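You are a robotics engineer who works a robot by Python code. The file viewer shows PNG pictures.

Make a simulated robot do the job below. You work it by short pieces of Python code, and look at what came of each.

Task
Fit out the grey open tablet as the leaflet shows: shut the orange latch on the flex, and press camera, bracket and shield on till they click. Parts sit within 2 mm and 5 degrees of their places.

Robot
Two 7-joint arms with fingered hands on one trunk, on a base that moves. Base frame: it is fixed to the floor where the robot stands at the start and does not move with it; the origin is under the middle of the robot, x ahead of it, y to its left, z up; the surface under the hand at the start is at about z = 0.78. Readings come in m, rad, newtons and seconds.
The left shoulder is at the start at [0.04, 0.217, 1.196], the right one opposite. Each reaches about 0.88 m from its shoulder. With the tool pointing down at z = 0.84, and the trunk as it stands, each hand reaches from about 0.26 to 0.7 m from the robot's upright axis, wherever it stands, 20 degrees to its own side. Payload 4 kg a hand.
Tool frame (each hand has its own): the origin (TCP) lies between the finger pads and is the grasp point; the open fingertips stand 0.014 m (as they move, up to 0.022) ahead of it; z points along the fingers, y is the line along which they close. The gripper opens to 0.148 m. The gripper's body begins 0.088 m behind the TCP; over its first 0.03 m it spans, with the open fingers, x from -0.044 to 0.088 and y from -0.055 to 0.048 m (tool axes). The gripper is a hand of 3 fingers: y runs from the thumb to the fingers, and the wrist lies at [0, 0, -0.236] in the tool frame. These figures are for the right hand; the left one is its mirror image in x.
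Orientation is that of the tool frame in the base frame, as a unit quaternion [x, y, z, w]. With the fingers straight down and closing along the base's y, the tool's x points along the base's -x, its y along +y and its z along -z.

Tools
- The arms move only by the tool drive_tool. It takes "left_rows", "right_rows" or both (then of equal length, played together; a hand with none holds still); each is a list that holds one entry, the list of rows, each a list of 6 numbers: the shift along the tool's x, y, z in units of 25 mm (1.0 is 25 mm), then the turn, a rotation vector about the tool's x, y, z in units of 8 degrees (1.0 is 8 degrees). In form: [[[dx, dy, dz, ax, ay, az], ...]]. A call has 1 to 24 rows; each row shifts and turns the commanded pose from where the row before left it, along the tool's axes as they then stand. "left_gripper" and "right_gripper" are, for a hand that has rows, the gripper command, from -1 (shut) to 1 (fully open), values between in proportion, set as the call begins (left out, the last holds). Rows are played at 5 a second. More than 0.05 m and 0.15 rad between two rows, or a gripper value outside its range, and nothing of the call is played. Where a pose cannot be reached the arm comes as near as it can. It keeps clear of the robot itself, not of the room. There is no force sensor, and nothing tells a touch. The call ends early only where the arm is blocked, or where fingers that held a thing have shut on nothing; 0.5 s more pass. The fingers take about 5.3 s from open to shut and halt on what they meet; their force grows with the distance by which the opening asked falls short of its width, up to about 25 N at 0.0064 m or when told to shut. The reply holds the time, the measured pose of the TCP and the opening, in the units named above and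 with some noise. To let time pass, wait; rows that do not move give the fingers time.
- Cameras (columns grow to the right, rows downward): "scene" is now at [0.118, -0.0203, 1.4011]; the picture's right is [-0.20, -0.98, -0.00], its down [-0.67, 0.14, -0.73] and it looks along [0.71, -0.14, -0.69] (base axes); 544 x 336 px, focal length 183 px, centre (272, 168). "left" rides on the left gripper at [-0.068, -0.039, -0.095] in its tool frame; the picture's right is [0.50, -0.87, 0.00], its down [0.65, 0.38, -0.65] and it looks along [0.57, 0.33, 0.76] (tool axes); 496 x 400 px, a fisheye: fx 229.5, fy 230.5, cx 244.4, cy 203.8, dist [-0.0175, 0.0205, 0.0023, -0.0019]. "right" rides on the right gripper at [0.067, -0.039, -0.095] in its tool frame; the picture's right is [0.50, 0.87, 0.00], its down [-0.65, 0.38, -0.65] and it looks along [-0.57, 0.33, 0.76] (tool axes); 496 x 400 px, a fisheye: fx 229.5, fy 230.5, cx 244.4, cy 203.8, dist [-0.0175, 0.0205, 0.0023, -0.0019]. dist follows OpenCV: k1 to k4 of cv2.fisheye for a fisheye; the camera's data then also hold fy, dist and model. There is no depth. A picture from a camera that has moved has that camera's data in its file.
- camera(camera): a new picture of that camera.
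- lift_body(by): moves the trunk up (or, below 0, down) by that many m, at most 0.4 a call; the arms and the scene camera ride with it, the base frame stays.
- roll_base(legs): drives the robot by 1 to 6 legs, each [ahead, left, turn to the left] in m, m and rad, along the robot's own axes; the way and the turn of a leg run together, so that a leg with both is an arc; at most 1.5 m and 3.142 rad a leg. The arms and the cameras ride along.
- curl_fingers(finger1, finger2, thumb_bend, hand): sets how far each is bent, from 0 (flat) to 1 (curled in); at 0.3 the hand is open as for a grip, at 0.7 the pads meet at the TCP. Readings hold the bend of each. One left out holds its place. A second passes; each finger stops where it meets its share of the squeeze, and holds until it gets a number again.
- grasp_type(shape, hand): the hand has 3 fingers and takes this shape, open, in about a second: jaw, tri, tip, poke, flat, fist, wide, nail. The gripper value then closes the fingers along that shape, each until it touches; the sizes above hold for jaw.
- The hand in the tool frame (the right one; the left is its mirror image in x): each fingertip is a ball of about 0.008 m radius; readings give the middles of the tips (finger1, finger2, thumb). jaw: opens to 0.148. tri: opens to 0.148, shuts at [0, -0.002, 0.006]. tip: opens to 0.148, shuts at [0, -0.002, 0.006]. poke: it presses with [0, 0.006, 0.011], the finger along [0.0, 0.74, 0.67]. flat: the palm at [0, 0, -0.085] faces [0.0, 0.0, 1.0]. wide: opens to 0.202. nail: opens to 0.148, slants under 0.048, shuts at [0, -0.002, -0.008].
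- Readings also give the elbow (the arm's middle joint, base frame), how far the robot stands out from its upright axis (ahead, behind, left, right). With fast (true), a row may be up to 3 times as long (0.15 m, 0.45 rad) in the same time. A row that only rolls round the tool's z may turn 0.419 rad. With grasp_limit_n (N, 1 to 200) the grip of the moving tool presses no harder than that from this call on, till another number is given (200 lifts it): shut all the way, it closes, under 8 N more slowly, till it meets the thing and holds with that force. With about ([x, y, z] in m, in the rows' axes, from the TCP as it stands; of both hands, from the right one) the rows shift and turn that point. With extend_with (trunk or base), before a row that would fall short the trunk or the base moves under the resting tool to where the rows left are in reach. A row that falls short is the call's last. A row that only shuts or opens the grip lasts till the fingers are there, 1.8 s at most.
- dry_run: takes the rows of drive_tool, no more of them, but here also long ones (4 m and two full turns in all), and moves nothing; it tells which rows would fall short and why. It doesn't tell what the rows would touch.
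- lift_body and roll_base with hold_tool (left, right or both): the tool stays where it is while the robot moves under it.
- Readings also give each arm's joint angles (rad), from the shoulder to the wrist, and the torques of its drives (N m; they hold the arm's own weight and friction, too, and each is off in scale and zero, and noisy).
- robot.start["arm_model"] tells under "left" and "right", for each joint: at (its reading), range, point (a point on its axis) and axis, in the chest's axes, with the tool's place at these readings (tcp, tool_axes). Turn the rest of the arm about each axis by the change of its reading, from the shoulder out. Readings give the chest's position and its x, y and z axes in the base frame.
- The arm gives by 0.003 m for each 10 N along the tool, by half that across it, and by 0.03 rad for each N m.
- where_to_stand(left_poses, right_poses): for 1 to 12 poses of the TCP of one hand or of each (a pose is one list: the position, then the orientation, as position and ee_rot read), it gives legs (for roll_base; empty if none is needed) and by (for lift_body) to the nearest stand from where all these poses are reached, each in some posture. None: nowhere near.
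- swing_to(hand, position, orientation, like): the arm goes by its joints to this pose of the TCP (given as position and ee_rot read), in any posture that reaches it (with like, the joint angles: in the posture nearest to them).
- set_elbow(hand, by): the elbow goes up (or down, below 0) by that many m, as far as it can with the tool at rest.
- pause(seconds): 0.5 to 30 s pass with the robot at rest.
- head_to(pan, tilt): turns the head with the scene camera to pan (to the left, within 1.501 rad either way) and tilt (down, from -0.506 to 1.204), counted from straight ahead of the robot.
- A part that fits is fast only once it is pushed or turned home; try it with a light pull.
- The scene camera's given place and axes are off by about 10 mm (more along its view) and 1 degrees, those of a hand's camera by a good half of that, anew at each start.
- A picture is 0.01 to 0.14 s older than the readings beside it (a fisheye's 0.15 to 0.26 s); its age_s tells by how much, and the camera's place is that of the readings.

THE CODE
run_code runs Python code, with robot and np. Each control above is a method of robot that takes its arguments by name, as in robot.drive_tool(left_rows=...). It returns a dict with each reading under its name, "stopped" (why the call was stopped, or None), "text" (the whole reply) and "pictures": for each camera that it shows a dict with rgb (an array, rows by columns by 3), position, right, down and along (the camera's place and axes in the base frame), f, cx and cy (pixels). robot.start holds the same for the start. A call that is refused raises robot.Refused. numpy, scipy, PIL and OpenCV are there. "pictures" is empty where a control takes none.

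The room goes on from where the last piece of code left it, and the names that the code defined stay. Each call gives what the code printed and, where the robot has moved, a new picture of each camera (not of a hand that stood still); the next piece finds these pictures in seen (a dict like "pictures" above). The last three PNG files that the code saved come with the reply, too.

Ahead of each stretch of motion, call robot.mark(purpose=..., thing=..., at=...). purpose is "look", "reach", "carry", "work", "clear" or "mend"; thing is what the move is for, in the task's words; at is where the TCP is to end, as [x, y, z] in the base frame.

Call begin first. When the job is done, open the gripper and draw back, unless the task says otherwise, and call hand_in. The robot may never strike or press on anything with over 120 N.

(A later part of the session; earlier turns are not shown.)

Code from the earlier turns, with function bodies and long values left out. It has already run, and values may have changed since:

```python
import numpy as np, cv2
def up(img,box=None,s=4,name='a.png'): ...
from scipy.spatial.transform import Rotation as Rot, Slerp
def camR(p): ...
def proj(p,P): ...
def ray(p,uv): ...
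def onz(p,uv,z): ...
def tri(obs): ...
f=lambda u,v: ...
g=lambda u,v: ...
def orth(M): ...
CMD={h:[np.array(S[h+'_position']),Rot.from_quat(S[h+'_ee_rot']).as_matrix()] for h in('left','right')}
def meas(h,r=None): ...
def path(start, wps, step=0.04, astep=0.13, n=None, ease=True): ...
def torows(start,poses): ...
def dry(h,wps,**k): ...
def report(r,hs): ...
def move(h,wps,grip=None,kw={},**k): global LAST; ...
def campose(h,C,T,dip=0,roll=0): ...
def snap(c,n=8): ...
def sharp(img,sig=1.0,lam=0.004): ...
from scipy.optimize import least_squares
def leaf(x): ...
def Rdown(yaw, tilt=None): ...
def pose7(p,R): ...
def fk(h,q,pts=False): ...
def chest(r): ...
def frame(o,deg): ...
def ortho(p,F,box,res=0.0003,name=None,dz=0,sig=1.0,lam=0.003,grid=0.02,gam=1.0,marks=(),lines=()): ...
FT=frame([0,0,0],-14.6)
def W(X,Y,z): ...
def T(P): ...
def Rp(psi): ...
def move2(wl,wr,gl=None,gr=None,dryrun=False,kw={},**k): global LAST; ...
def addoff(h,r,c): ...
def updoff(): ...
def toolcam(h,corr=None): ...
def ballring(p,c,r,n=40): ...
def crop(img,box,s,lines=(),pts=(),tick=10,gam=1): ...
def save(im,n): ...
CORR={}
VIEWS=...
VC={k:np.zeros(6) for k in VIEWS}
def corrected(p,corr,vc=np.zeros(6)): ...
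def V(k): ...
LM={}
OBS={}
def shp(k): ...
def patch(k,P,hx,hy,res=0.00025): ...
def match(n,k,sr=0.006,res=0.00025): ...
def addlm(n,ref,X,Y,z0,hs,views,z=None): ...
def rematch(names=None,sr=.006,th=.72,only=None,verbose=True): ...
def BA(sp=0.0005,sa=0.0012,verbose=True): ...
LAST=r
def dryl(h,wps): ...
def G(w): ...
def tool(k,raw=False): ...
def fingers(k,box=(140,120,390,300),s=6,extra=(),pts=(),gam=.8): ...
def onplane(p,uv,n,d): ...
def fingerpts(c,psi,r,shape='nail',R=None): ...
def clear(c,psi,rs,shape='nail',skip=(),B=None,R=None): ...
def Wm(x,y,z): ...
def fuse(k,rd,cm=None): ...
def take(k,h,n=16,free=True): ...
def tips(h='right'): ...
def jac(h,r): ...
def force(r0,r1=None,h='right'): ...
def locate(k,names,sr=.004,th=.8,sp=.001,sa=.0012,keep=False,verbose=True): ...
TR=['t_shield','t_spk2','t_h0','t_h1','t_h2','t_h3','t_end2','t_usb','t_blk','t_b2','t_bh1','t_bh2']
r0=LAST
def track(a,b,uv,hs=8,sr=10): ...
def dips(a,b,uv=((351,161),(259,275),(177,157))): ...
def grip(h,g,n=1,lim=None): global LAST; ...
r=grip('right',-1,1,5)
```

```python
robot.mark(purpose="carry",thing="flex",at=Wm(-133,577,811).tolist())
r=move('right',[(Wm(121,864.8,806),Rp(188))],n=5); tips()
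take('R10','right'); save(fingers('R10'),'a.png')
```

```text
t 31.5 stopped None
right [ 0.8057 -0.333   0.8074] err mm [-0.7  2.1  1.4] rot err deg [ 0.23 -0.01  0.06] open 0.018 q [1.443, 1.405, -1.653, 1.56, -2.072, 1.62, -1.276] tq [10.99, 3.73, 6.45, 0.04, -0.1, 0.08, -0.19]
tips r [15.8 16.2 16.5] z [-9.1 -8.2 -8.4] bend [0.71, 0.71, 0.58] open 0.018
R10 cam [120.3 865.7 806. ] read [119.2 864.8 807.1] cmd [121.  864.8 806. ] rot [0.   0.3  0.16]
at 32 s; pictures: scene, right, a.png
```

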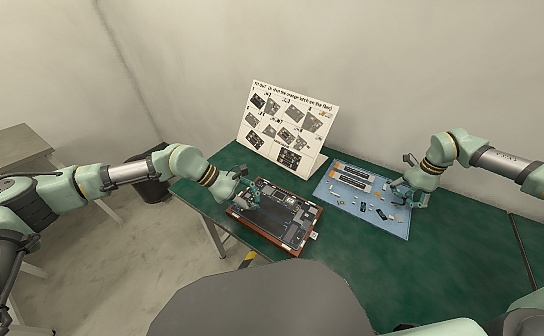

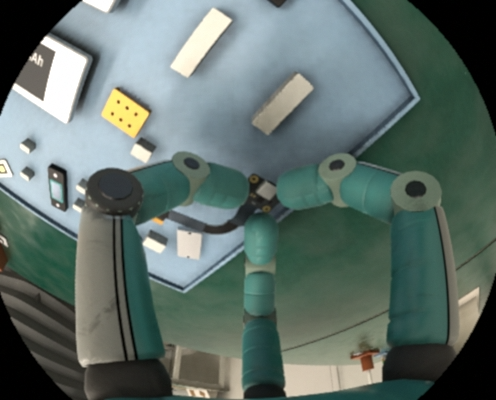

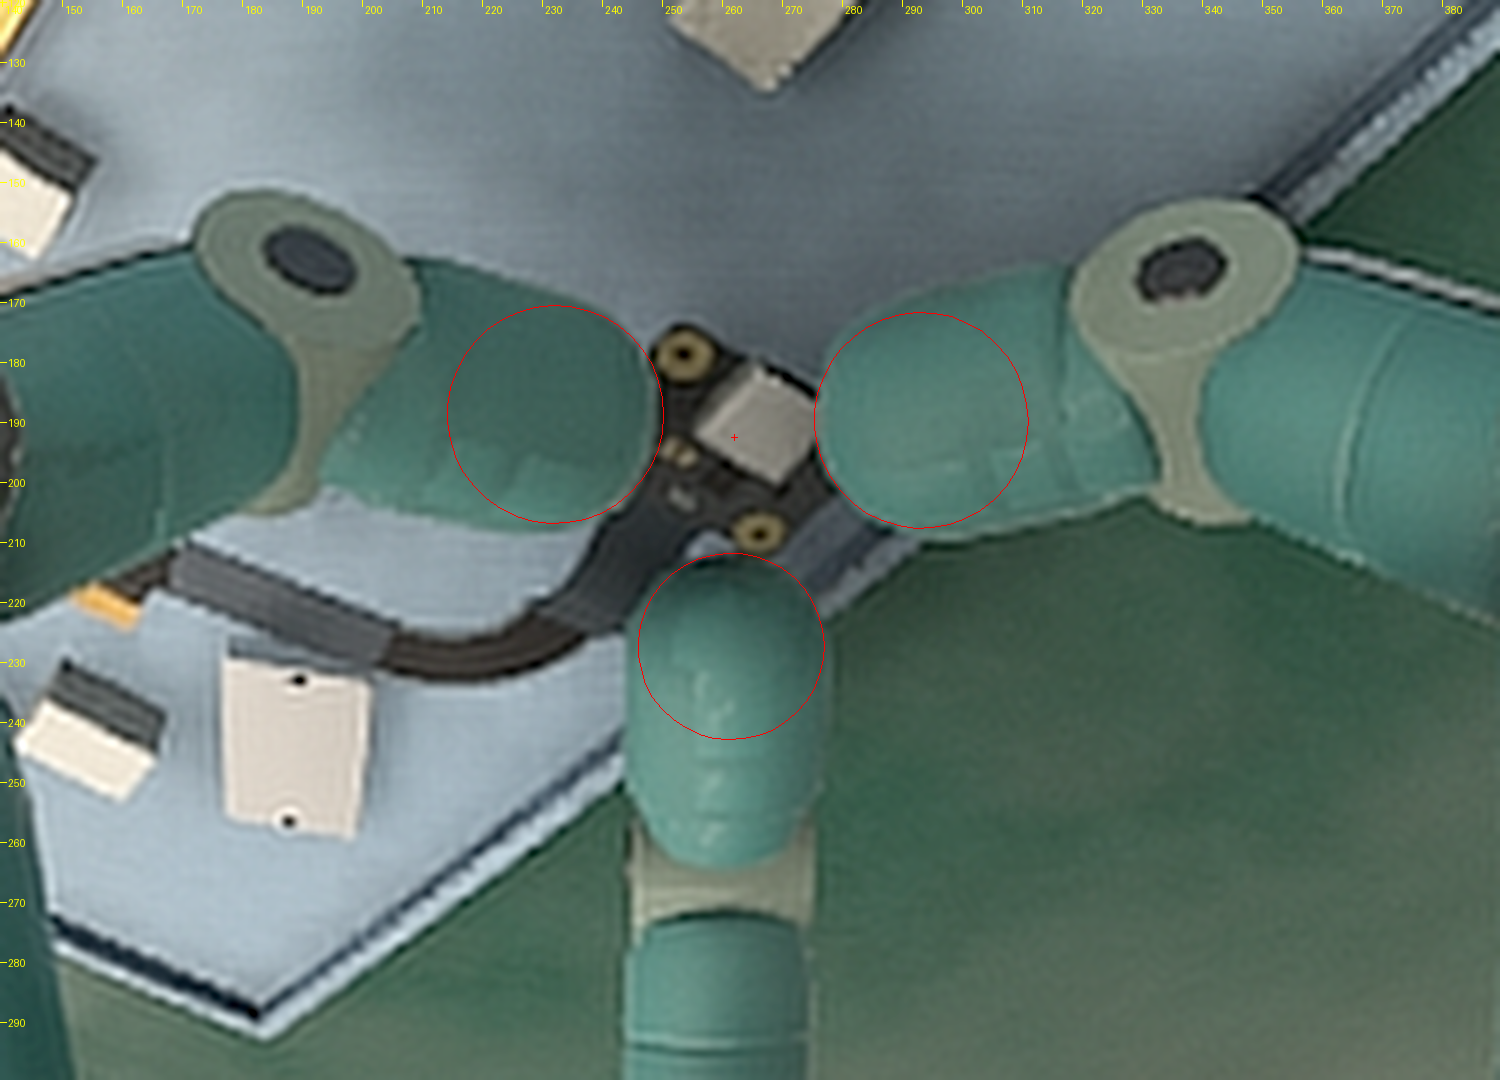

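```python
def intool(k,P): t,R=tool(k); return (np.asarray(P)-t)@R
locate('R9',['t_shield','t_blk','t_b2','t_bh1','t_bh2'])
tc=toolcam('right',CORR['right'])
PTS={n:intool('R8',LM[n]['P']) for n in('t_h0','t_h1','t_h2','t_h3','t_end2','t_usb')}
PTS['bend']=onplane(tc,(214,229),np.array([0,0,1.]),-.0014)
obs=[]
for n,hs in(('t_h0',3),('t_h3',3),('bend',9),('t_end2',3)):
    u=proj(tc,PTS[n]); d=track('R8','R10',u+([2,1] if n=='t_end2' else 0),hs,5); d9=track('R9','R10',u+([2,1] if n=='t_end2' else [-2,0]),hs,5); print(n,PTS[n]*1e3,u,d,d9); 
    if n!='bend': obs.append((PTS[n],u+d[:2]))
def rig(x,P): return np.asarray(P)@Rot.from_rotvec([0,0,x[2]]).as_matrix().T+[x[0],x[1],0]
o=least_squares(lambda x:np.concatenate([proj(tc,rig(x,P))-u for P,u in obs]),np.zeros(3)); print(o.x,o.fun)
cT=rig(o.x,np.mean([PTS['t_h%d'%i] for i in range(4)],0)); eT=rig(o.x,PTS['t_end2']+intool('R8',tool('R8')[0]+W(0,-.0005,0)))
def place(aT,bT,A,B):
    # yaw and TCP xy that put tool points aT on A and bT toward B (table mm)
    d=T(Rp(0)@(bT-aT)); psi=np.degrees(np.arctan2(B[1]-A[1],B[0]-A[0])-np.arctan2(d[1],d[0])); psi=(psi+90)%360-90
    c=np.array(A[:2])-T(Rp(psi)@aT)[:2]*1e3; print('psi',round(psi,2),'tcp',c,'len',np.hypot(*d[:2])*1e3,np.hypot(B[0]-A[0],B[1]-A[1])); return c,psi
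c,psi=place(cT,eT,(-133.2,576.8),(-182.3,613.9))
wps=[(Wm(95,835,845),Rp(178)),(Wm(-105,610,850),Rp(psi+8)),(Wm(c[0],c[1],823),Rp(psi))]
r=dry('right',wps,step=.028)
```

```text
R9 tool [119.82 865.56 782.1 ] vc [-0.5 -0.8  0.1] [-0.1  0.  -0.4] ['t_shield', 't_blk', 't_b2', 't_bh1', 't_bh2'] rms 0.23
t_h0 [ 7.0646 -7.7969 -1.8999] [256.3209 177.8183] [-2.76  1.17  0.92] [-0.26  0.53  0.95]
t_h3 [-5.7817  7.378  -1.5537] [268.138 207.785] [-2.33  0.59  0.89] [0.04 0.14 0.96]
bend [-34.7171  -9.9569  -1.4   ] [214. 229.] [1.33 0.13 0.91] [ 3.45 -0.    0.9 ]
t_end2 [-44.6425 -41.3658  -1.2678] [157.9801 218.9162] [-1.51  0.27  0.99] [0.16 0.34 0.97]
[-0.001  -0.0008  0.0013] [ 0.1873 -0.2581 -0.0495  0.1699 -0.2018  0.2457]
psi 95.21 tcp [-132.7255  576.1594] len 61.800198050623486 61.540393238912635
every row is in reach
right fingertips at the last pose, as now bent (base frame): [[0.581, -0.03, 0.832], [0.584, -0.001, 0.831], [0.607, -0.02, 0.831]]
at 32 s; pictures: scene
```

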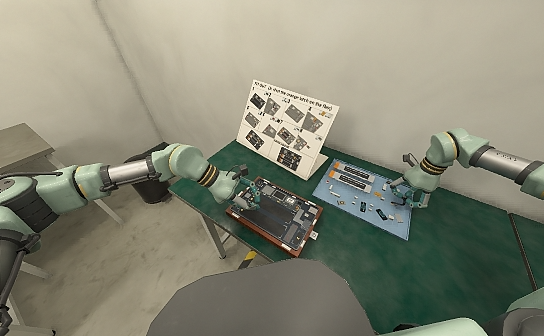

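```python
r=move('right',wps,step=.028); tips()
take('R11','right'); take('L6','left')
save(fingers('R11',(120,100,400,300),5),'a.png'); save(crop(sharp(VIEWS['L6'][1]['avg'],1,.003),(170,0,350,110),8,gam=.8),'b.png')
```

```text
t 36.3 stopped None
right [ 0.5905 -0.0158  0.8234] err mm [-0.5  1.   0.4] rot err deg [ 0.15 -0.17  0.22] open 0.0178 q [1.328, 0.773, -1.473, 2.274, -2.414, 1.991, 1.497] tq [14.59, 3.06, 5.59, 0.86, -0.07, -0.07, -0.2]
tips r [16.  16.2 16.5] z [-8.2 -8.2 -8.4] bend [0.71, 0.71, 0.58] open 0.0178
R11 cam [-132.1  576.   822.2] read [-133.6  576.6  823.1] cmd [-132.7  576.2  823. ] rot [ 0.12 -0.1   0.24]
L6 cam [-292.4  520.8  864.6] read [-292.3  521.8  865.4] cmd [-289.7  520.5  865.4] rot [-0.24  0.08 -0.04]
at 36 s; pictures: scene, right, a.png, b.png
```

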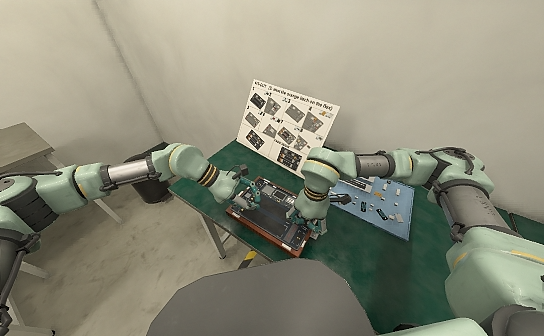

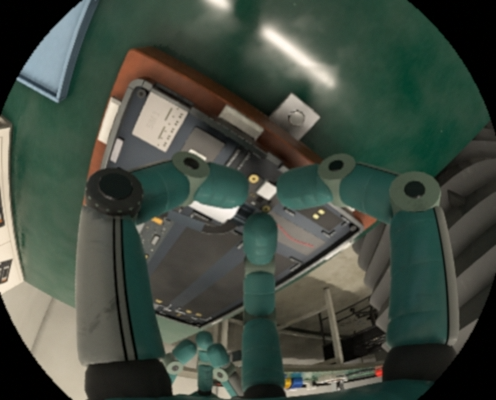

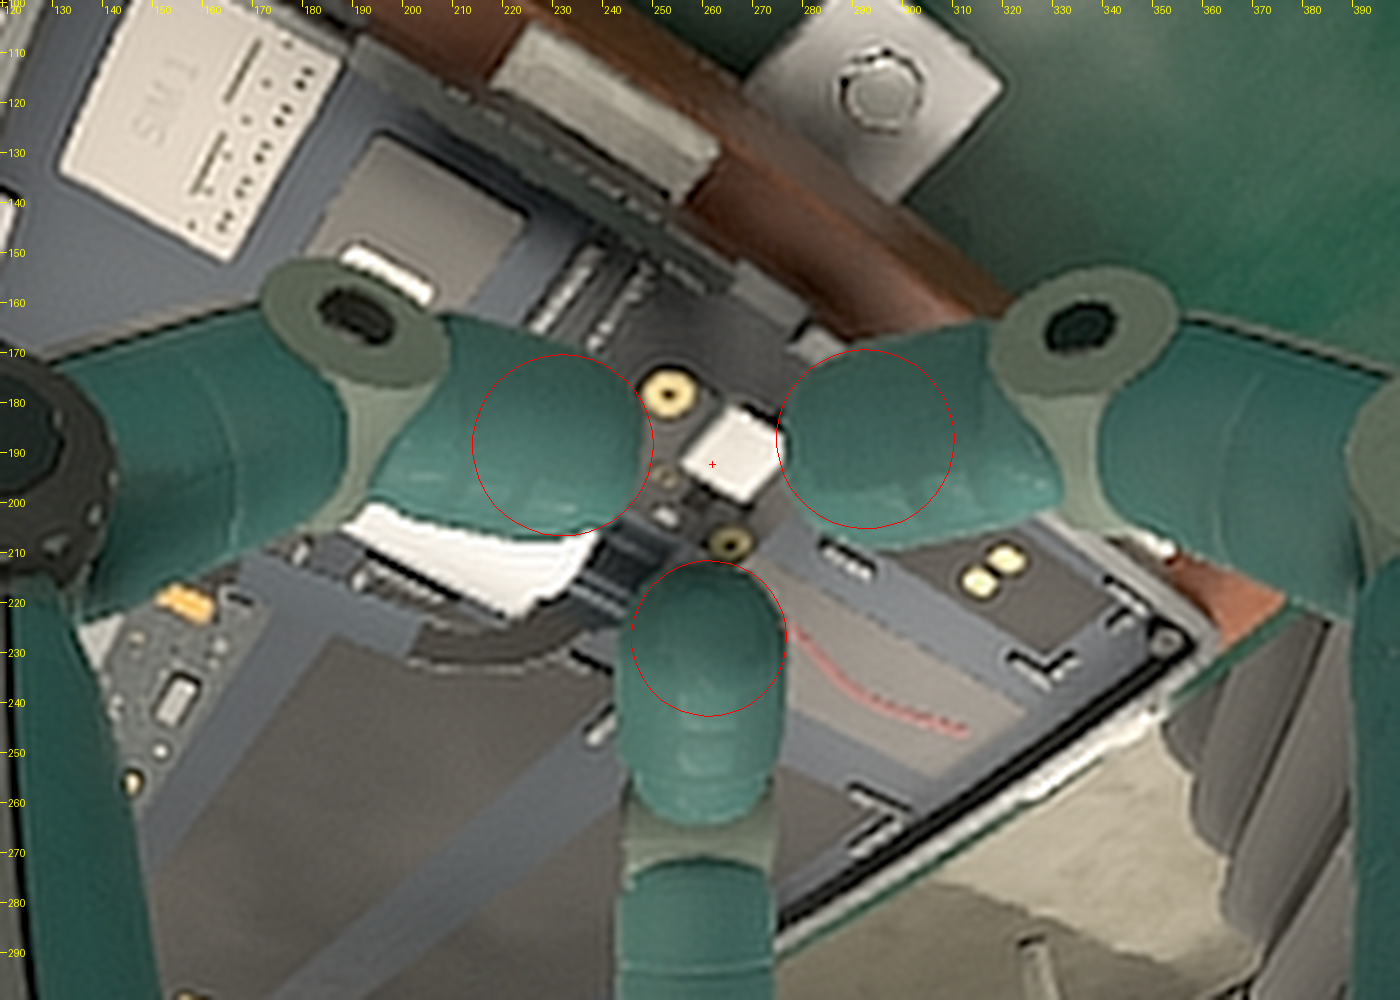

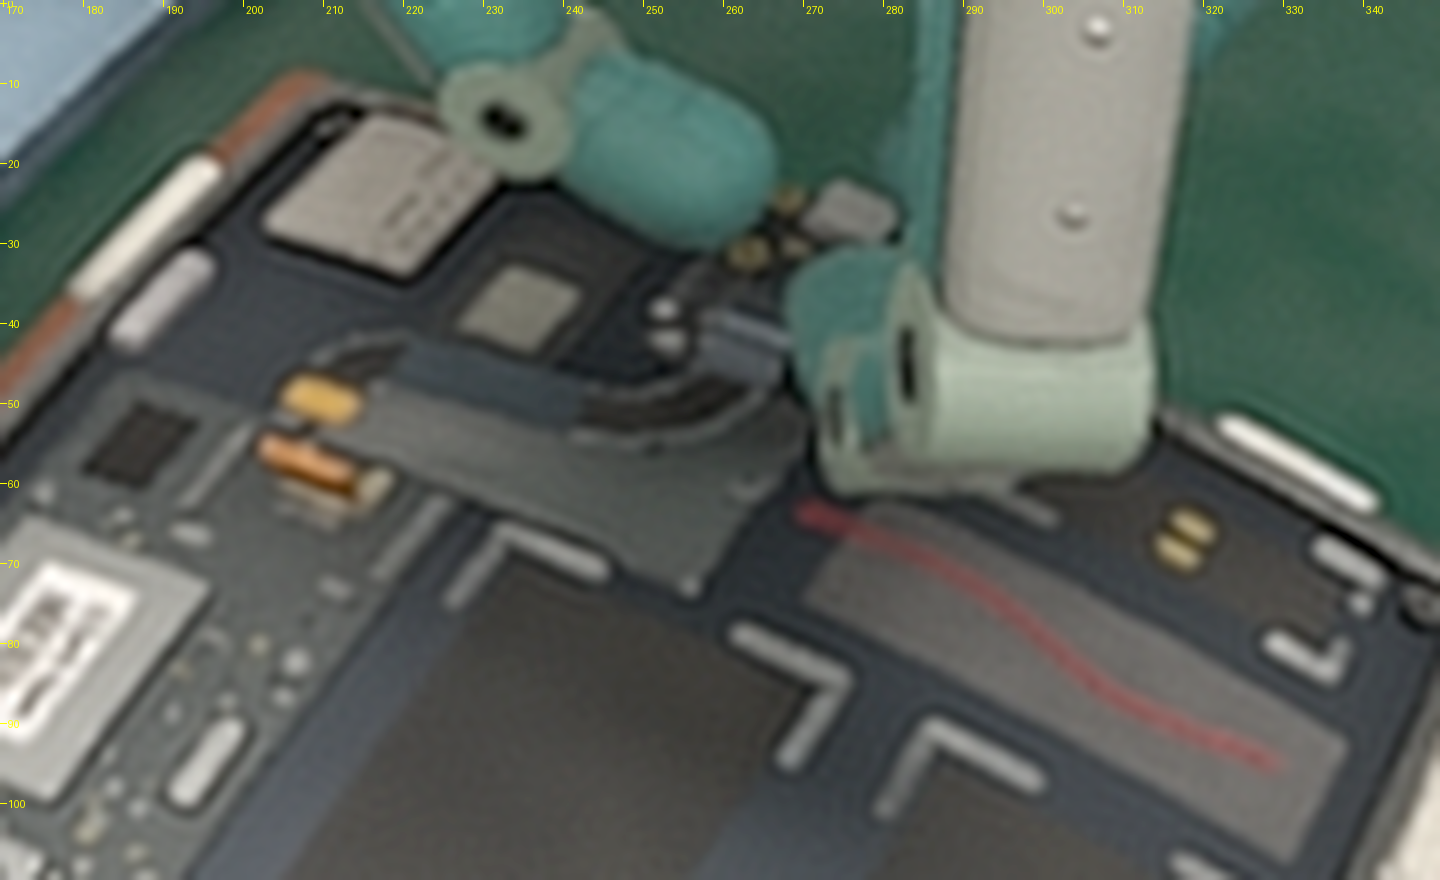

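```python
addlm('simtxt','L4',-137,630.5,.8096,(11.5,4.5),['L5','R11'])
addlm('simc','L4',-149.5,625,.8096,(3.5,3.5),['L5','R11'])
addlm('wire','L4',-160,509,.8055,(7,7),['L5','R11','L0'])
addlm('wire2','L4',-160.5,535,.8055,(7,18),['L5','R11','L0'])
addlm('xtal','L4',-223.5,604,.808,(8,3.5),['L5','R11'])
LM['spkR']['views'].append('R11'); LM['batB']['views'].append('R11');LM['batA']['views'].append('R11')
rematch(['simtxt','simc','wire','wire2','xtal','spkR','batA','batB'],sr=.003); BA(verbose=False); rematch(sr=.002,verbose=False); BA()
TB=['spkR','chipS','chipB','gold','simtxt','simc','wire','wire2','xtal','cpu','ant1','ant2','spkL','campad','batA','batB']
locate('L6',TB)
def blob(k,uv,fn,rad=6):
    im=VIEWS[k][1]['avg']; u,v=int(round(uv[0])),int(round(uv[1])); a=fn(im[v-rad:v+rad+1,u-rad:u+rad+1]); a=np.clip(a-(a.max()+np.median(a))/2*.8,0,None)
    yy,xx=np.mgrid[-rad:rad+1,-rad:rad+1]; return np.array([u+(a*xx).sum()/a.sum(),v+(a*yy).sum()/a.sum()])
gold=lambda a:a[...,0]-a[...,2]
t,R=tool('R11'); print('tool',T(t)*1e3,'centre',T(t+R@cT)*1e3,'end',T(t+R@eT)*1e3)
for nm,P,uL,rad in(('end',eT,(209.5,49.5),5),('h0',rig(o.x,PTS['t_h0']),(268.3,24.5),3),('h2',rig(o.x,PTS['t_h2']),(263.2,31.2),3)):
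    u=blob('L6',uL,gold,rad) if nm!='end' else np.array([209.7,49.5]); X,e=tri([(V('R11'),proj(V('R11'),t+R@P)),(V('L6'),u)]); print(nm,u,proj(V('L6'),t+R@P),T(t+R@P)*1e3,T(X)*1e3,e)
```

```text
simtxt:  L5 0.50 [1.  0.7] R11 0.80 [0.8 1.3]
simc:  L5 0.95 [-0.2 -0. ] R11 0.97 [0.8 1.4]
wire:  L5 0.84 [ 0.7 -0.2] R11 0.77 [1.  0.5] L0 0.78 [0.4 0.1]
wire2:  L5 0.70 [ 0.7 -0.4] R11 0.00 None L0 0.68 [ 0.2 -0.2]
xtal:  L5 0.94 [0.6 0.3] R11 0.93 [0.8 1.1]
spkR:  R2 0.85 [ 0.4 -0.7] R3 0.88 [ 0.1 -0.4] L0 0.92 [ 0.3 -0.2] L5 0.96 [ 0.4 -0.2] R11 0.92 [1.2 0.7]
batA:  R2 0.95 [-0.2 -0.6] R3 0.96 [ 0.4 -0.1] R1 0.83 [ 0.9 -0.1] R11 0.52 [1.8 1.1]
batB:  R2 0.96 [-0.2 -1.1] R3 0.96 [-0.3 -0.3] L4 0.96 [0. 0.] R1 0.85 [ 0.4 -0.1] R11 0.93 [1.1 1. ]
cost 60.28336670250039
L [ 4.033  -6.3809  6.7388  0.8955  6.6298  6.8847] [0.3786 0.3543 0.3822 1.8021 1.4593 1.2024]
R [-7.6226  2.4553  9.5882  2.6742 -5.7595 -4.851 ] [0.276  0.2846 0.3675 1.5738 1.3631 1.2742]
cost 62.1278375214523
L [ 4.0492 -6.3751  6.7666  0.904   6.5829  6.9713] [0.3783 0.3541 0.3804 1.7996 1.4563 1.1969]
R [-7.5969  2.4809  9.5094  2.9362 -5.7919 -4.6382] [0.2722 0.2748 0.3653 1.4667 1.3308 1.2452]
R1 [-0.6  1.   0.1  0.5 -0.1  1.6] 3 rms 0.09
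R2 [-0.2  0.2 -0.9 -0.1  0.6 -1.2] 21 rms 0.14
R3 [-0.1 -0.2  0.6  0.3 -0.4  0.1] 25 rms 0.1
R4 [ 0.3 -0.9 -1.3 -1.9 -0.3  0. ] 22 rms 0.14
L1 [ 0.1 -0.3 -0.2  0.3 -0.1  0.5] 5 rms 0.06
L2 [ 0.2  0.5  0.   0.3 -0.2  0.8] 5 rms 0.18
L3 [ 0.2  0.1  0.3 -0.6 -0.1  0.9] 4 rms 0.1
L4 [ 0.1 -0.6 -0.2 -0.5  0.7  0.9] 14 rms 0.11
L0 [ 0.7  1.  -0.3 -0.2  0.2 -2.2] 7 rms 0.08
R5 [-0.6 -0.3 -0.2 -0.1  0.2  1.2] 13 rms 0.1
L5 [ 0.3 -0.4  0.6 -0.7 -1.  -0.9] 13 rms 0.09
R6 [ 0.3  0.9  1.4  0.4  0.5 -0.6] 11 rms 0.1
R7 [ 0.  0.  0. -0. -0. -0.] 0 rms 
R8 [ 0. -0.  0.  0.  0.  0.] 0 rms 
R9 [-0. -0.  0. -0. -0. -0.] 0 rms 
R10 [-0. -0.  0.  0.  0.  0.] 0 rms 
R11 [-0.6  0.6 -0.1  0.5  0.2  0. ] 6 rms 0.09
L6 [-0.  0. -0.  0. -0. -0.] 0 rms 
spkR [-134.3  525.   805.2] [0.4 0.4 0.5]
chipS [-146.5  609.9  807.3] [0.3 0.3 0.5]
chipB [-186.4  639.1  807.7] [0.3 0.3 0.5]
gold [-251.6  604.5  808.3] [0.3 0.4 0.5]
label [-220.8  630.5  805.2] [0.3 2.6 4.1]
simcage [-139.6  635.9  809.5] [0.3 0.3 0.5]
batB [-337.9  517.9  804.7] [0.5 0.7 0.7]
batA [-337.6  572.1  805.1] [0.5 0.9 1.1]
spkL [-358.5  530.2  806.3] [0.4 0.7 1. ]
redpad [-356.6  592.3  805.6] [0.7 1.1 1.6]
campad [-353.5  635.8  806.7] [0.4 0.4 0.8]
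ant1 [-214.8  651.9  808.6] [0.3 0.4 0.5]
ant2 [-162.3  652.1  808.7] [0.3 0.3 0.5]
t_shield [ 38.7 852.2 787.3] [0.3 0.4 0.6]
t_end [ 85.2 815.5 783.8] [0.4 0.4 0.7]
t_port [118.9 864.2 784.6] [0.3 0.4 0.7]
t_spk1 [  5.7 765.8 787.8] [0.4 0.4 0.7]
t_spk2 [ 65.8 768.1 786.8] [0.4 0.4 0.7]
t_sim [-63.1 741.8 784.6] [0.4 0.5 0.8]
t_cam [ 62.7 943.1 786. ] [22.8 11.9 42.9]
t_red [-142.8  810.8  787.3] [0.5 0.6 0.9]
t_b1r [-13.6 853.9 795.6] [0.3 0.4 0.6]
t_b1l [-107.2  854.2  795.7] [0.5 0.5 0.8]
t_h0 [110.9 870.3 783.9] [0.3 0.3 0.6]
t_h1 [127.7 871.2 784.1] [0.4 0.4 0.8]
t_h2 [112.  859.1 783.6] [0.3 0.3 0.6]
t_h3 [127.7 859.8 783.5] [0.4 0.3 0.6]
t_end2 [ 85.  814.5 783.3] [0.4 0.3 0.6]
t_usb [119.  870.1 785.5] [0.3 0.3 0.6]
t_blk [101.5 838.6 790.8] [0.3 0.3 0.6]
t_hump [121.4 846.1 786.8] [0.4 0.4 0.9]
cpu [-260.1  629.1  809.2] [0.4 0.4 0.6]
t_b2 [100.3 902.6 790.9] [0.4 0.4 0.7]
t_b1 [ 54.5 902.2 792.4] [0.3 0.4 0.8]
t_bh1 [111.3 797.3 786.6] [0.4 0.3 0.6]
t_bh2 [124.2 770.7 786.3] [0.5 0.4 0.6]
simtxt [-136.6  630.8  809.8] [0.3 0.3 0.6]
simc [-149.2  625.3  809.5] [0.3 0.3 0.5]
wire [-159.4  509.5  805.7] [0.4 0.4 0.5]
wire2 [-160.1  535.2  805.3] [30.  13.7 37.6]
xtal [-222.7  604.3  808.2] [0.3 0.4 0.5]
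[array([-0.7,  0.2]), array([ 1. , -0.4]), array([-1.2,  1. ]), array([1.5, 1.3]), array([-0.2,  0.3]), array([-0. ,  1.3]), array([-0.9, -1. ]), array([-0.4,  0.4]), array([1.1, 1.6])]
L6 tool [-292.33  521.22  864.89] vc [-0. -0. -0.] [ 0. -0. -0.] ['chipB', 'gold', 'simc', 'xtal', 'cpu', 'spkL', 'campad'] rms 1.25
tool [-133.198   575.4389  822.7292] centre [-133.6777  576.0743  824.516 ] end [-183.1439  613.1196  823.9958]
end [209.7  49.5] [208.1881  50.2189] [-183.1439  613.1196  823.9958] [-182.225   612.6969  824.4671] [array([ 0.9, -0. ]), array([-0.6, -0.1])]
h0 [268.4839  25.1047] [266.0924  24.9657] [-128.0164  584.5255  824.6521] [-127.582   583.4736  824.6302] [array([2.4, 0.5]), array([-1.2,  0. ])]
h2 [263.3852  31.374 ] [261.134   31.6883] [-139.3216  583.9528  824.3581] [-138.6783  583.1491  824.7025] [array([2.1, 0.4]), array([-1.1, -0. ])]
at 36 s; pictures: none, as the robot has not moved
```

```python
def locate(k,names,sr=.004,th=.8,sp=.001,sa=.0012,keep=False,verbose=True):
    h,p=VIEWS[k]
    for it in range(2):
        ob=[]
        for n in names:
            uv,c,d=match(n,k,sr if it==0 else .002)
            if c>th: ob.append((n,uv))
        if not ob: print('no landmarks'); return
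        P=np.array([LM[n]['P'] for n,_ in ob]); U=np.array([u for _,u in ob])
        o_=least_squares(lambda x:np.r_[(proj(corrected(p,CORR[h],x),P)-U).ravel()/.25,x[:3]/sp,x[3:]/sa],np.zeros(6),x_scale=1e-3,loss='soft_l1',f_scale=2); VC[k]=o_.x
    if keep:
        for n,u in ob:
            OBS[(n,k)]=(u,1)
            if k not in LM[n]['views'] and k!=LM[n]['ref']: LM[n]['views'].append(k)
    if verbose: print(k,'tool',np.round(T(tool(k)[0])*1e3,2),'vc',np.round(T(o_.x[:3])*1e3,1),np.round(o_.x[3:]*1e3,1),[n for n,_ in ob],'rms',round(float(np.sqrt(np.mean(o_.fun[:-6]**2))*.25),2))
TB.remove('wire2'); locate('L6',TB)
for nm,P,uL,rad in(('end',eT,(209.5,49.5),5),('h0',rig(o.x,PTS['t_h0']),(268.3,24.5),3),('h2',rig(o.x,PTS['t_h2']),(263.2,31.2),3)):
    u=blob('L6',uL,gold,rad) if nm!='end' else np.array([209.7,49.5]); X,e=tri([(V('R11'),proj(V('R11'),t+R@P)),(V('L6'),u)]); print(nm,u,proj(V('L6'),t+R@P),T(t+R@P)*1e3,T(X)*1e3,e)
def rect(x,y,w,l,a=0):
    a=np.radians(a); M=np.array([[np.cos(a),np.sin(a)],[-np.sin(a),np.cos(a)]]); return (np.array([[1,1],[-1,1],[-1,-1],[1,-1],[1,1]])*[w/2,l/2]@M+[x,y])/1e3
ortho(V('L4'),FT,(-0.205,-0.115,0.555,0.632),0.00006,'a.png',dz=0.8085,gam=.9,grid=.005,lam=.002,lines=[rect(-132.8,577,16.3,21.3,-.4),rect(-181.8,614.2,4,8.4,-.4)])
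ortho(V('R11'),FT,(-0.155,-0.105,0.56,0.66),0.00007,'b.png',dz=0.8085,gam=.7,grid=.005,lam=.002,lines=[rect(-132.8,577,16.3,21.3,-.4)]);
```

```text
L6 tool [-293.02  522.98  863.52] vc [-0.6  1.7 -1.4] [ 0.3 -0.9 -1. ] ['spkR', 'chipS', 'chipB', 'gold', 'simc', 'wire', 'xtal', 'cpu', 'spkL', 'campad'] rms 0.17
end [209.7  49.5] [209.9967  49.3574] [-183.1439  613.1196  823.9958] [-183.3241  613.2017  823.9029] [array([-0.2,  0. ]), array([0.1, 0. ])]
h0 [268.4839  25.1047] [268.081   24.1881] [-128.0164  584.5255  824.6521] [-128.3581  584.0439  823.8865] [array([0.4, 0.1]), array([-0.2,  0. ])]
h2 [263.3852  31.374 ] [263.1591  30.9057] [-139.3216  583.9528  824.3581] [-139.516   583.706   824.0018] [array([0.2, 0. ]), array([-0.1, -0. ])]
at 36 s; pictures: a.png, b.png
```

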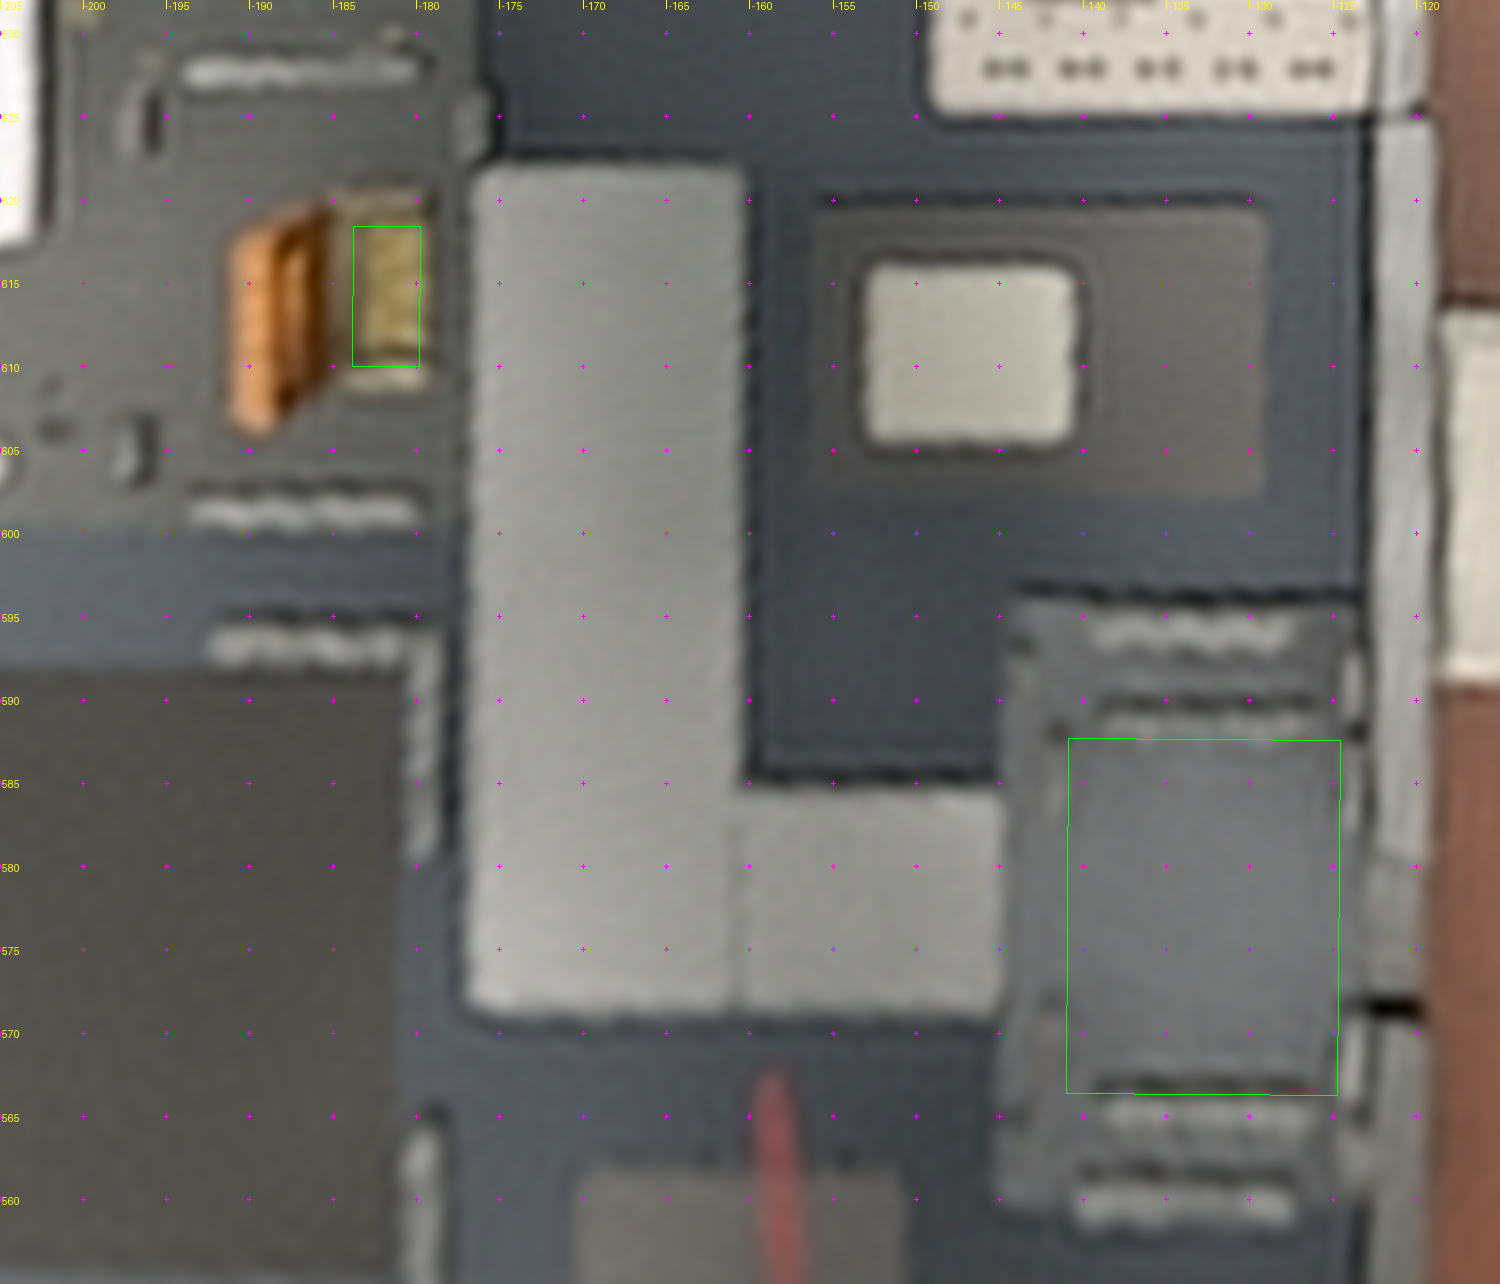

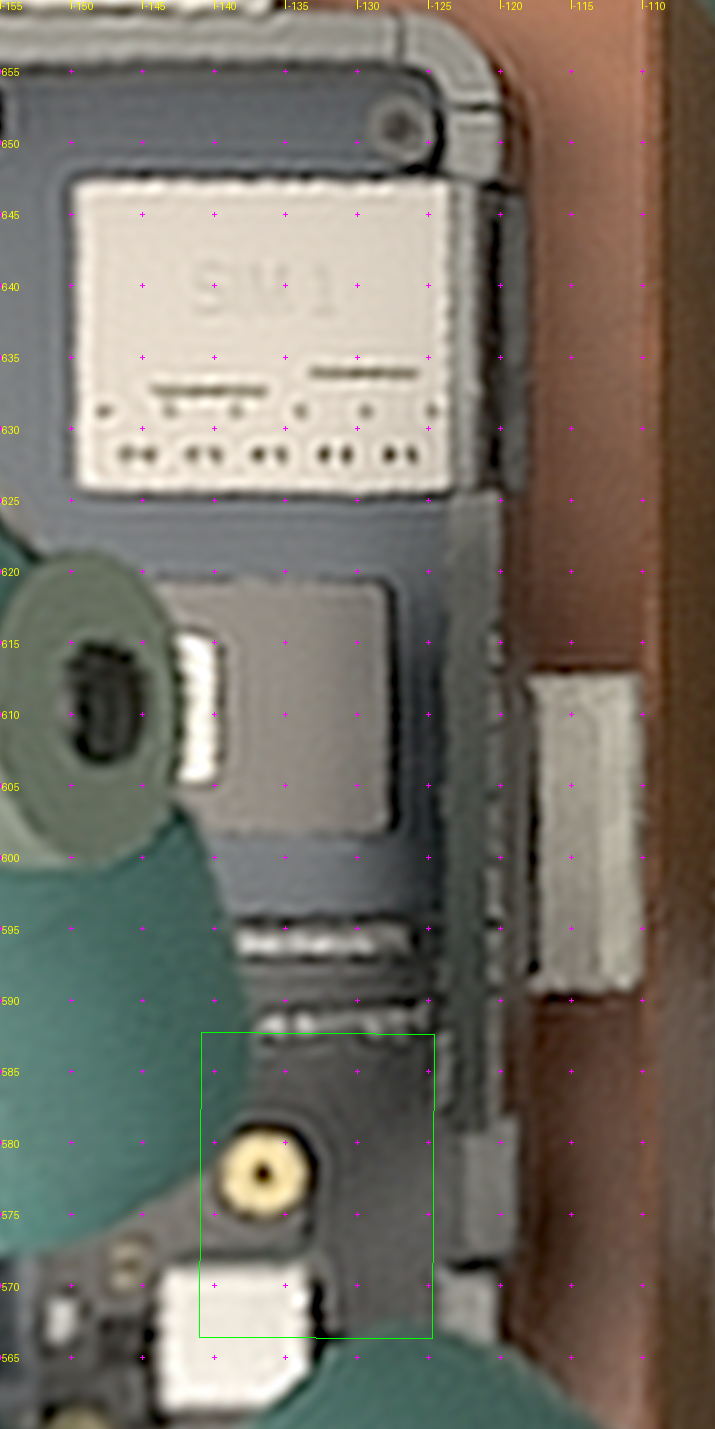

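```python
def tilt(ax,ay): return Rot.from_rotvec(np.radians(ax)*FT[1]+np.radians(ay)*FT[2]).as_matrix()
def rel(dx,dy,dz,R=None,h='right'): return (CMD[h][0]+Wm(dx,dy,dz),CMD[h][1] if R is None else R@CMD[h][1])
cT2=intool('R11',Wm(-133.9,575.8,824.0)); eT2=intool('R11',Wm(-183.3,613.2,823.9))
r=move('right',[rel(1.45,1.25,-4,tilt(0,-1.5)),rel(1.35,1.25,-11.7,tilt(0,-2.7))],n=6)
take('R12','right'); take('L7','left'); locate('R12',TB); locate('L7',TB)
UVN=((336,165),(260,268),(191,163)); dips('R11','R12',UVN); print(track('R11','R12',(253,178),3,4),track('R11','R12',(158,221),3,4))
t,R=tool('R12'); print('centre',T(t+R@cT2)*1e3,'end',T(t+R@eT2)*1e3)
save(fingers('R12',(120,100,400,300),5),'a.png'); save(crop(sharp(VIEWS['L7'][1]['avg'],1,.003),(170,0,350,110),8,gam=.8,pts=[proj(V('L7'),t+R@eT2)]),'b.png')
```

```text
t 37.9 stopped None
right [ 0.5912 -0.0192  0.8119] err mm [-0.7 -0.8  0.6] rot err deg [ 0.22 -0.15  0.22] open 0.0177 q [1.321, 0.756, -1.506, 2.239, -2.423, 2.004, 1.482] tq [15.69, 2.39, 5.48, 0.69, -0.16, 0.14, -0.14]
R12 cam [-131.  577.  811.] read [-130.4  578.1  811.6] cmd [-131.4  577.4  811.3] rot [0.18 0.16 0.31]
L7 cam [-292.2  520.9  864.6] read [-292.2  521.7  865.4] cmd [-289.7  520.5  865.4] rot [-0.24  0.08 -0.05]
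R12 tool [-131.88  575.35  809.71] vc [-0.9 -2.2 -1.5] [-0.2 -0.8  0.3] ['spkR', 'simc', 'xtal'] rms 1.78
L7 tool [-293.05  523.01  863.51] vc [-0.8  1.7 -1.4] [ 0.2 -0.7 -0.6] ['spkR', 'chipS', 'chipB', 'gold', 'simc', 'xtal', 'cpu', 'spkL', 'campad'] rms 0.15
f1,f2,thumb px [array([-0.02, -0.03,  1.  ]), array([ 0.1 , -0.02,  1.  ]), array([-0.31,  0.33,  0.75])]
[-0.01  0.    0.98] [-0.37  0.05  0.89]
centre [-132.6336  575.7102  810.9463] end [-182.0319  613.0521  808.8205]
at 38 s; pictures: scene, right, a.png, b.png
```

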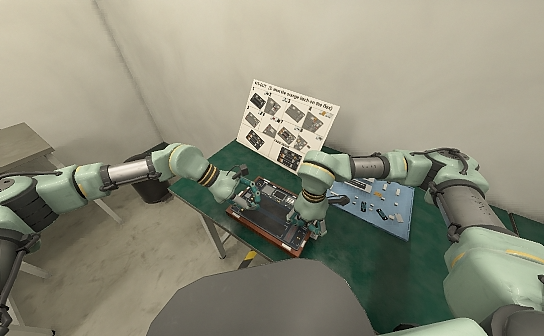

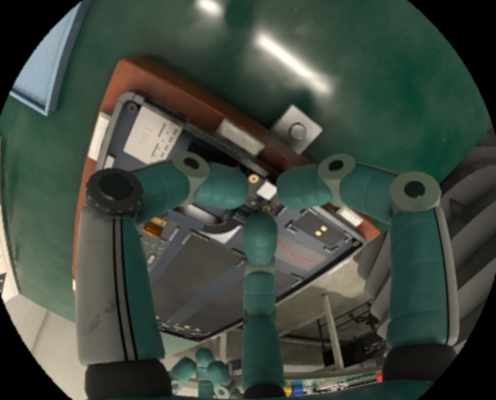

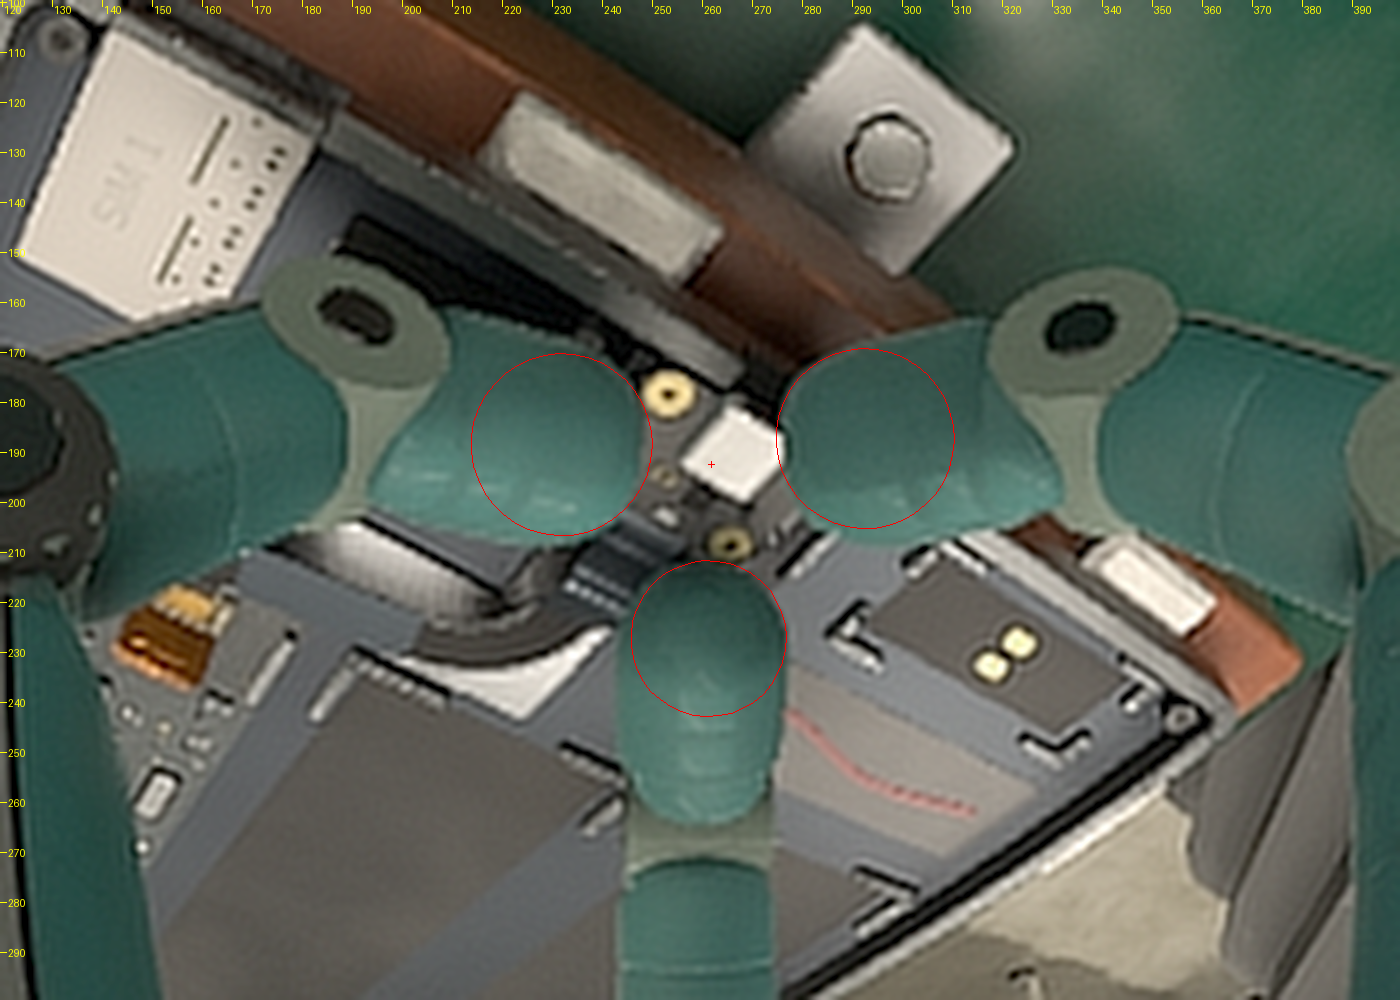

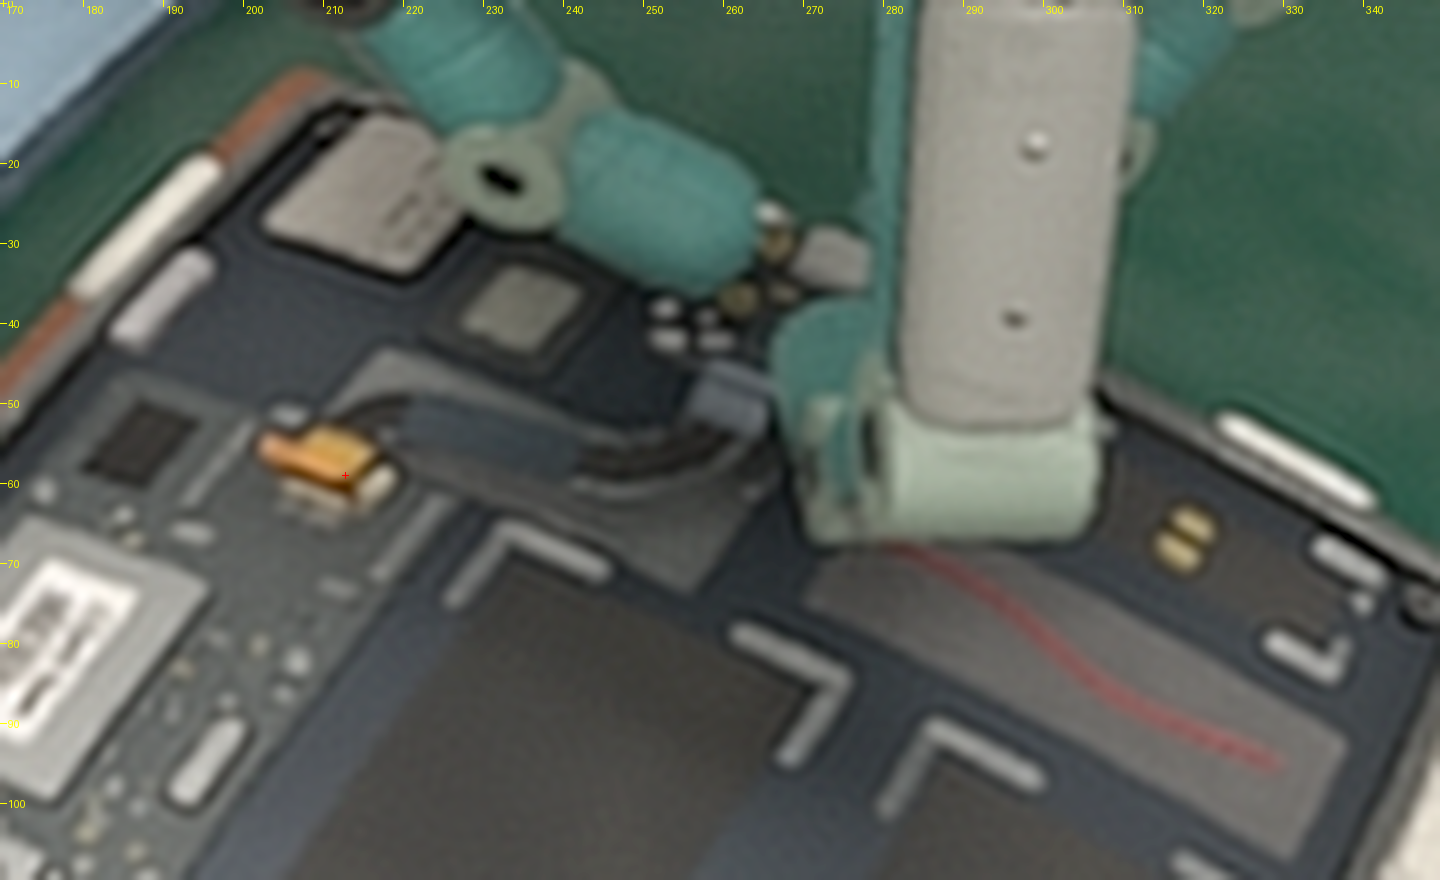

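```python
def locate(k,names,sr=.004,th=.75,sp=.001,sa=.0012,keep=False,verbose=True):
    h,p=VIEWS[k]; VC[k]=np.zeros(6)
    for it in range(2):
        ob=[]
        for n in names:
            if LM[n]['ref']==k: continue
            uv,c,d=match(n,k,sr if it==0 else .002)
            if c>th: ob.append((n,uv))
        if not ob: print('no landmarks'); return
        def fit(ob):
            P=np.array([LM[n]['P'] for n,_ in ob]); U=np.array([u for _,u in ob])
            return least_squares(lambda x:np.r_[(proj(corrected(p,CORR[h],x),P)-U).ravel()/.25,x[:3]/sp,x[3:]/sa],np.zeros(6),x_scale=1e-3)
        o_=fit(ob)
        while len(ob)>1 and np.abs(o_.fun[:-6]).max()>2.6:
            c=[(fit(ob[:i]+ob[i+1:]),i) for i in range(len(ob))]; o_,i=min(c,key=lambda t:t[0].cost); ob.pop(i)
        VC[k]=o_.x
    if keep:
        for n,u in ob:
            OBS[(n,k)]=(u,1)
            if k not in LM[n]['views']: LM[n]['views'].append(k)
    if verbose: print(k,'tool',np.round(T(tool(k)[0])*1e3,2),'vc',np.round(T(o_.x[:3])*1e3,1),np.round(o_.x[3:]*1e3,1),[n for n,_ in ob],'rms',round(float(np.sqrt(np.mean(o_.fun[:-6]**2))*.25),2))
def newlm(n,ref,X,Y,z0,hs,views,z=None,th=.7):
    addlm(n,ref,X,Y,z0,hs,views,z)
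    for i in range(2):
        rematch([n],sr=.003,th=th,verbose=i==1); ob=[(V(k),o_[0]) for (m,k),o_ in OBS.items() if m==n]
        if len(ob)>1: LM[n]['P'],e=tri(ob)
    print('  ',np.round(T(LM[n]['P'])*1e3,1),e if len(ob)>1 else 'single')
newlm('slots','R11',-135.5,633.3,.8085,(10,2.8),['L4'],z=.8096)
newlm('boss1','R11',-127.3,651,.8085,(2.6,2.6),['L4'])
newlm('simc2','R11',-149.7,647.2,.8085,(3,3),['L4','L5'],z=.8096)
newlm('Lcorner','L4',-177,571,.8085,(2,3.5),['L5','R11'],z=.807)
newlm('clamp','L4',-116,602.5,.8085,(3.5,13),['R11','R3'],z=.807)
TB+=['slots','boss1','simc2']
locate('R12',TB); t,R=tool('R12'); print('centre',T(t+R@cT2)*1e3,'end',T(t+R@eT2)*1e3, proj(V('L7'),t+R@eT2))
h0T=intool('R11',Wm(-128.36,584.04,823.9)); h2T=intool('R11',Wm(-139.5,583.7,824.0))
print(proj(V('L7'),t+R@h0T),blob('L7',(266.5,30),gold,3),proj(V('L7'),t+R@h2T),blob('L7',(262,37),gold,3))
```

```text
slots:  L4 0.83 [-0. -0.]
   [-134.8  633.1  809.8] [array([0., 0.]), array([ 0., -0.])]
boss1:  L4 0.49 [ 0.6 -0.6]
   [-127.3  651.   808.5] single
simc2:  L4 0.99 [-0.1 -0. ] L5 0.92 [-0.2  0.4]
   [-148.9  647.   809.9] [array([-0.3,  0.1]), array([-0.2, -0.2]), array([0.3, 0. ])]
Lcorner:  L5 0.98 [ 0.1 -0.2] R11 0.97 [-0.2  1.6]
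   [-177.6  570.3  806.5] [array([-0.3, -0.6]), array([-0.7, -0.1]), array([1.5, 0.5])]
clamp:  R11 0.81 [0.1 0. ] R3 0.89 [-0.1 -0.5]
   [-115.8  601.9  807.2] [array([0.1, 0.2]), array([0.2, 0.3]), array([-0.2, -0. ])]
R12 tool [-130.23  577.43  811.49] vc [ 1.  -0.   0.1] [ 1.6  0.3 -1.4] ['spkR', 'wire', 'xtal', 'batB', 'slots', 'boss1', 'simc2'] rms 0.16
centre [-130.9835  577.7873  812.7296] end [-180.3236  615.207   810.6214] [211.5563  55.9023]
[266.8801  30.6259] [267.0673  30.1095] [262.0164  37.1133] [262.2236  37.0284]
at 38 s; pictures: none, as the robot has not moved
```

```python
TB.remove('boss1')
r=move('right',[rel(-1.7,-0.7,-1.2)],n=2)
take('R13','right'); locate('R13',TB); dips('R12','R13',UVN); print(track('R12','R13',(253,178),3,4))
t,R=tool('R13'); print('centre',T(t+R@cT2)*1e3,'end',T(t+R@eT2)*1e3)
save(fingers('R13',(130,150,320,270),8),'a.png')
```

```text
t 38.7 stopped None
right [ 0.5907 -0.0172  0.8107] err mm [-0.9 -0.6  0.6] rot err deg [-0.03 -0.21  0.22] open 0.0172 q [1.321, 0.747, -1.508, 2.236, -2.424, 2.007, 1.484] tq [14.41, 1.61, 5.26, 0.55, -0.14, -0.11, -0.16]
R13 cam [-133.3  577.1  810.6] read [-132.3  577.2  810.4] cmd [-133.1  576.7  810.1] rot [ 0.26 -0.07  0.28]
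R13 tool [-131.79  576.88  809.79] vc [ 1.2 -0.2 -0.6] [ 0.3 -0.4 -0.7] ['spkR', 'wire', 'xtal', 'batB', 'slots', 'simc2'] rms 0.24
f1,f2,thumb px [array([-0.15, -0.53,  0.99]), array([-0.18,  0.1 ,  0.99]), array([ 0.13, -0.27,  0.98])]
[-0.42 -1.45  0.96]
centre [-132.5535  577.2423  811.03  ] end [-181.8865  614.6615  808.7524]
at 39 s; pictures: scene, a.png
```

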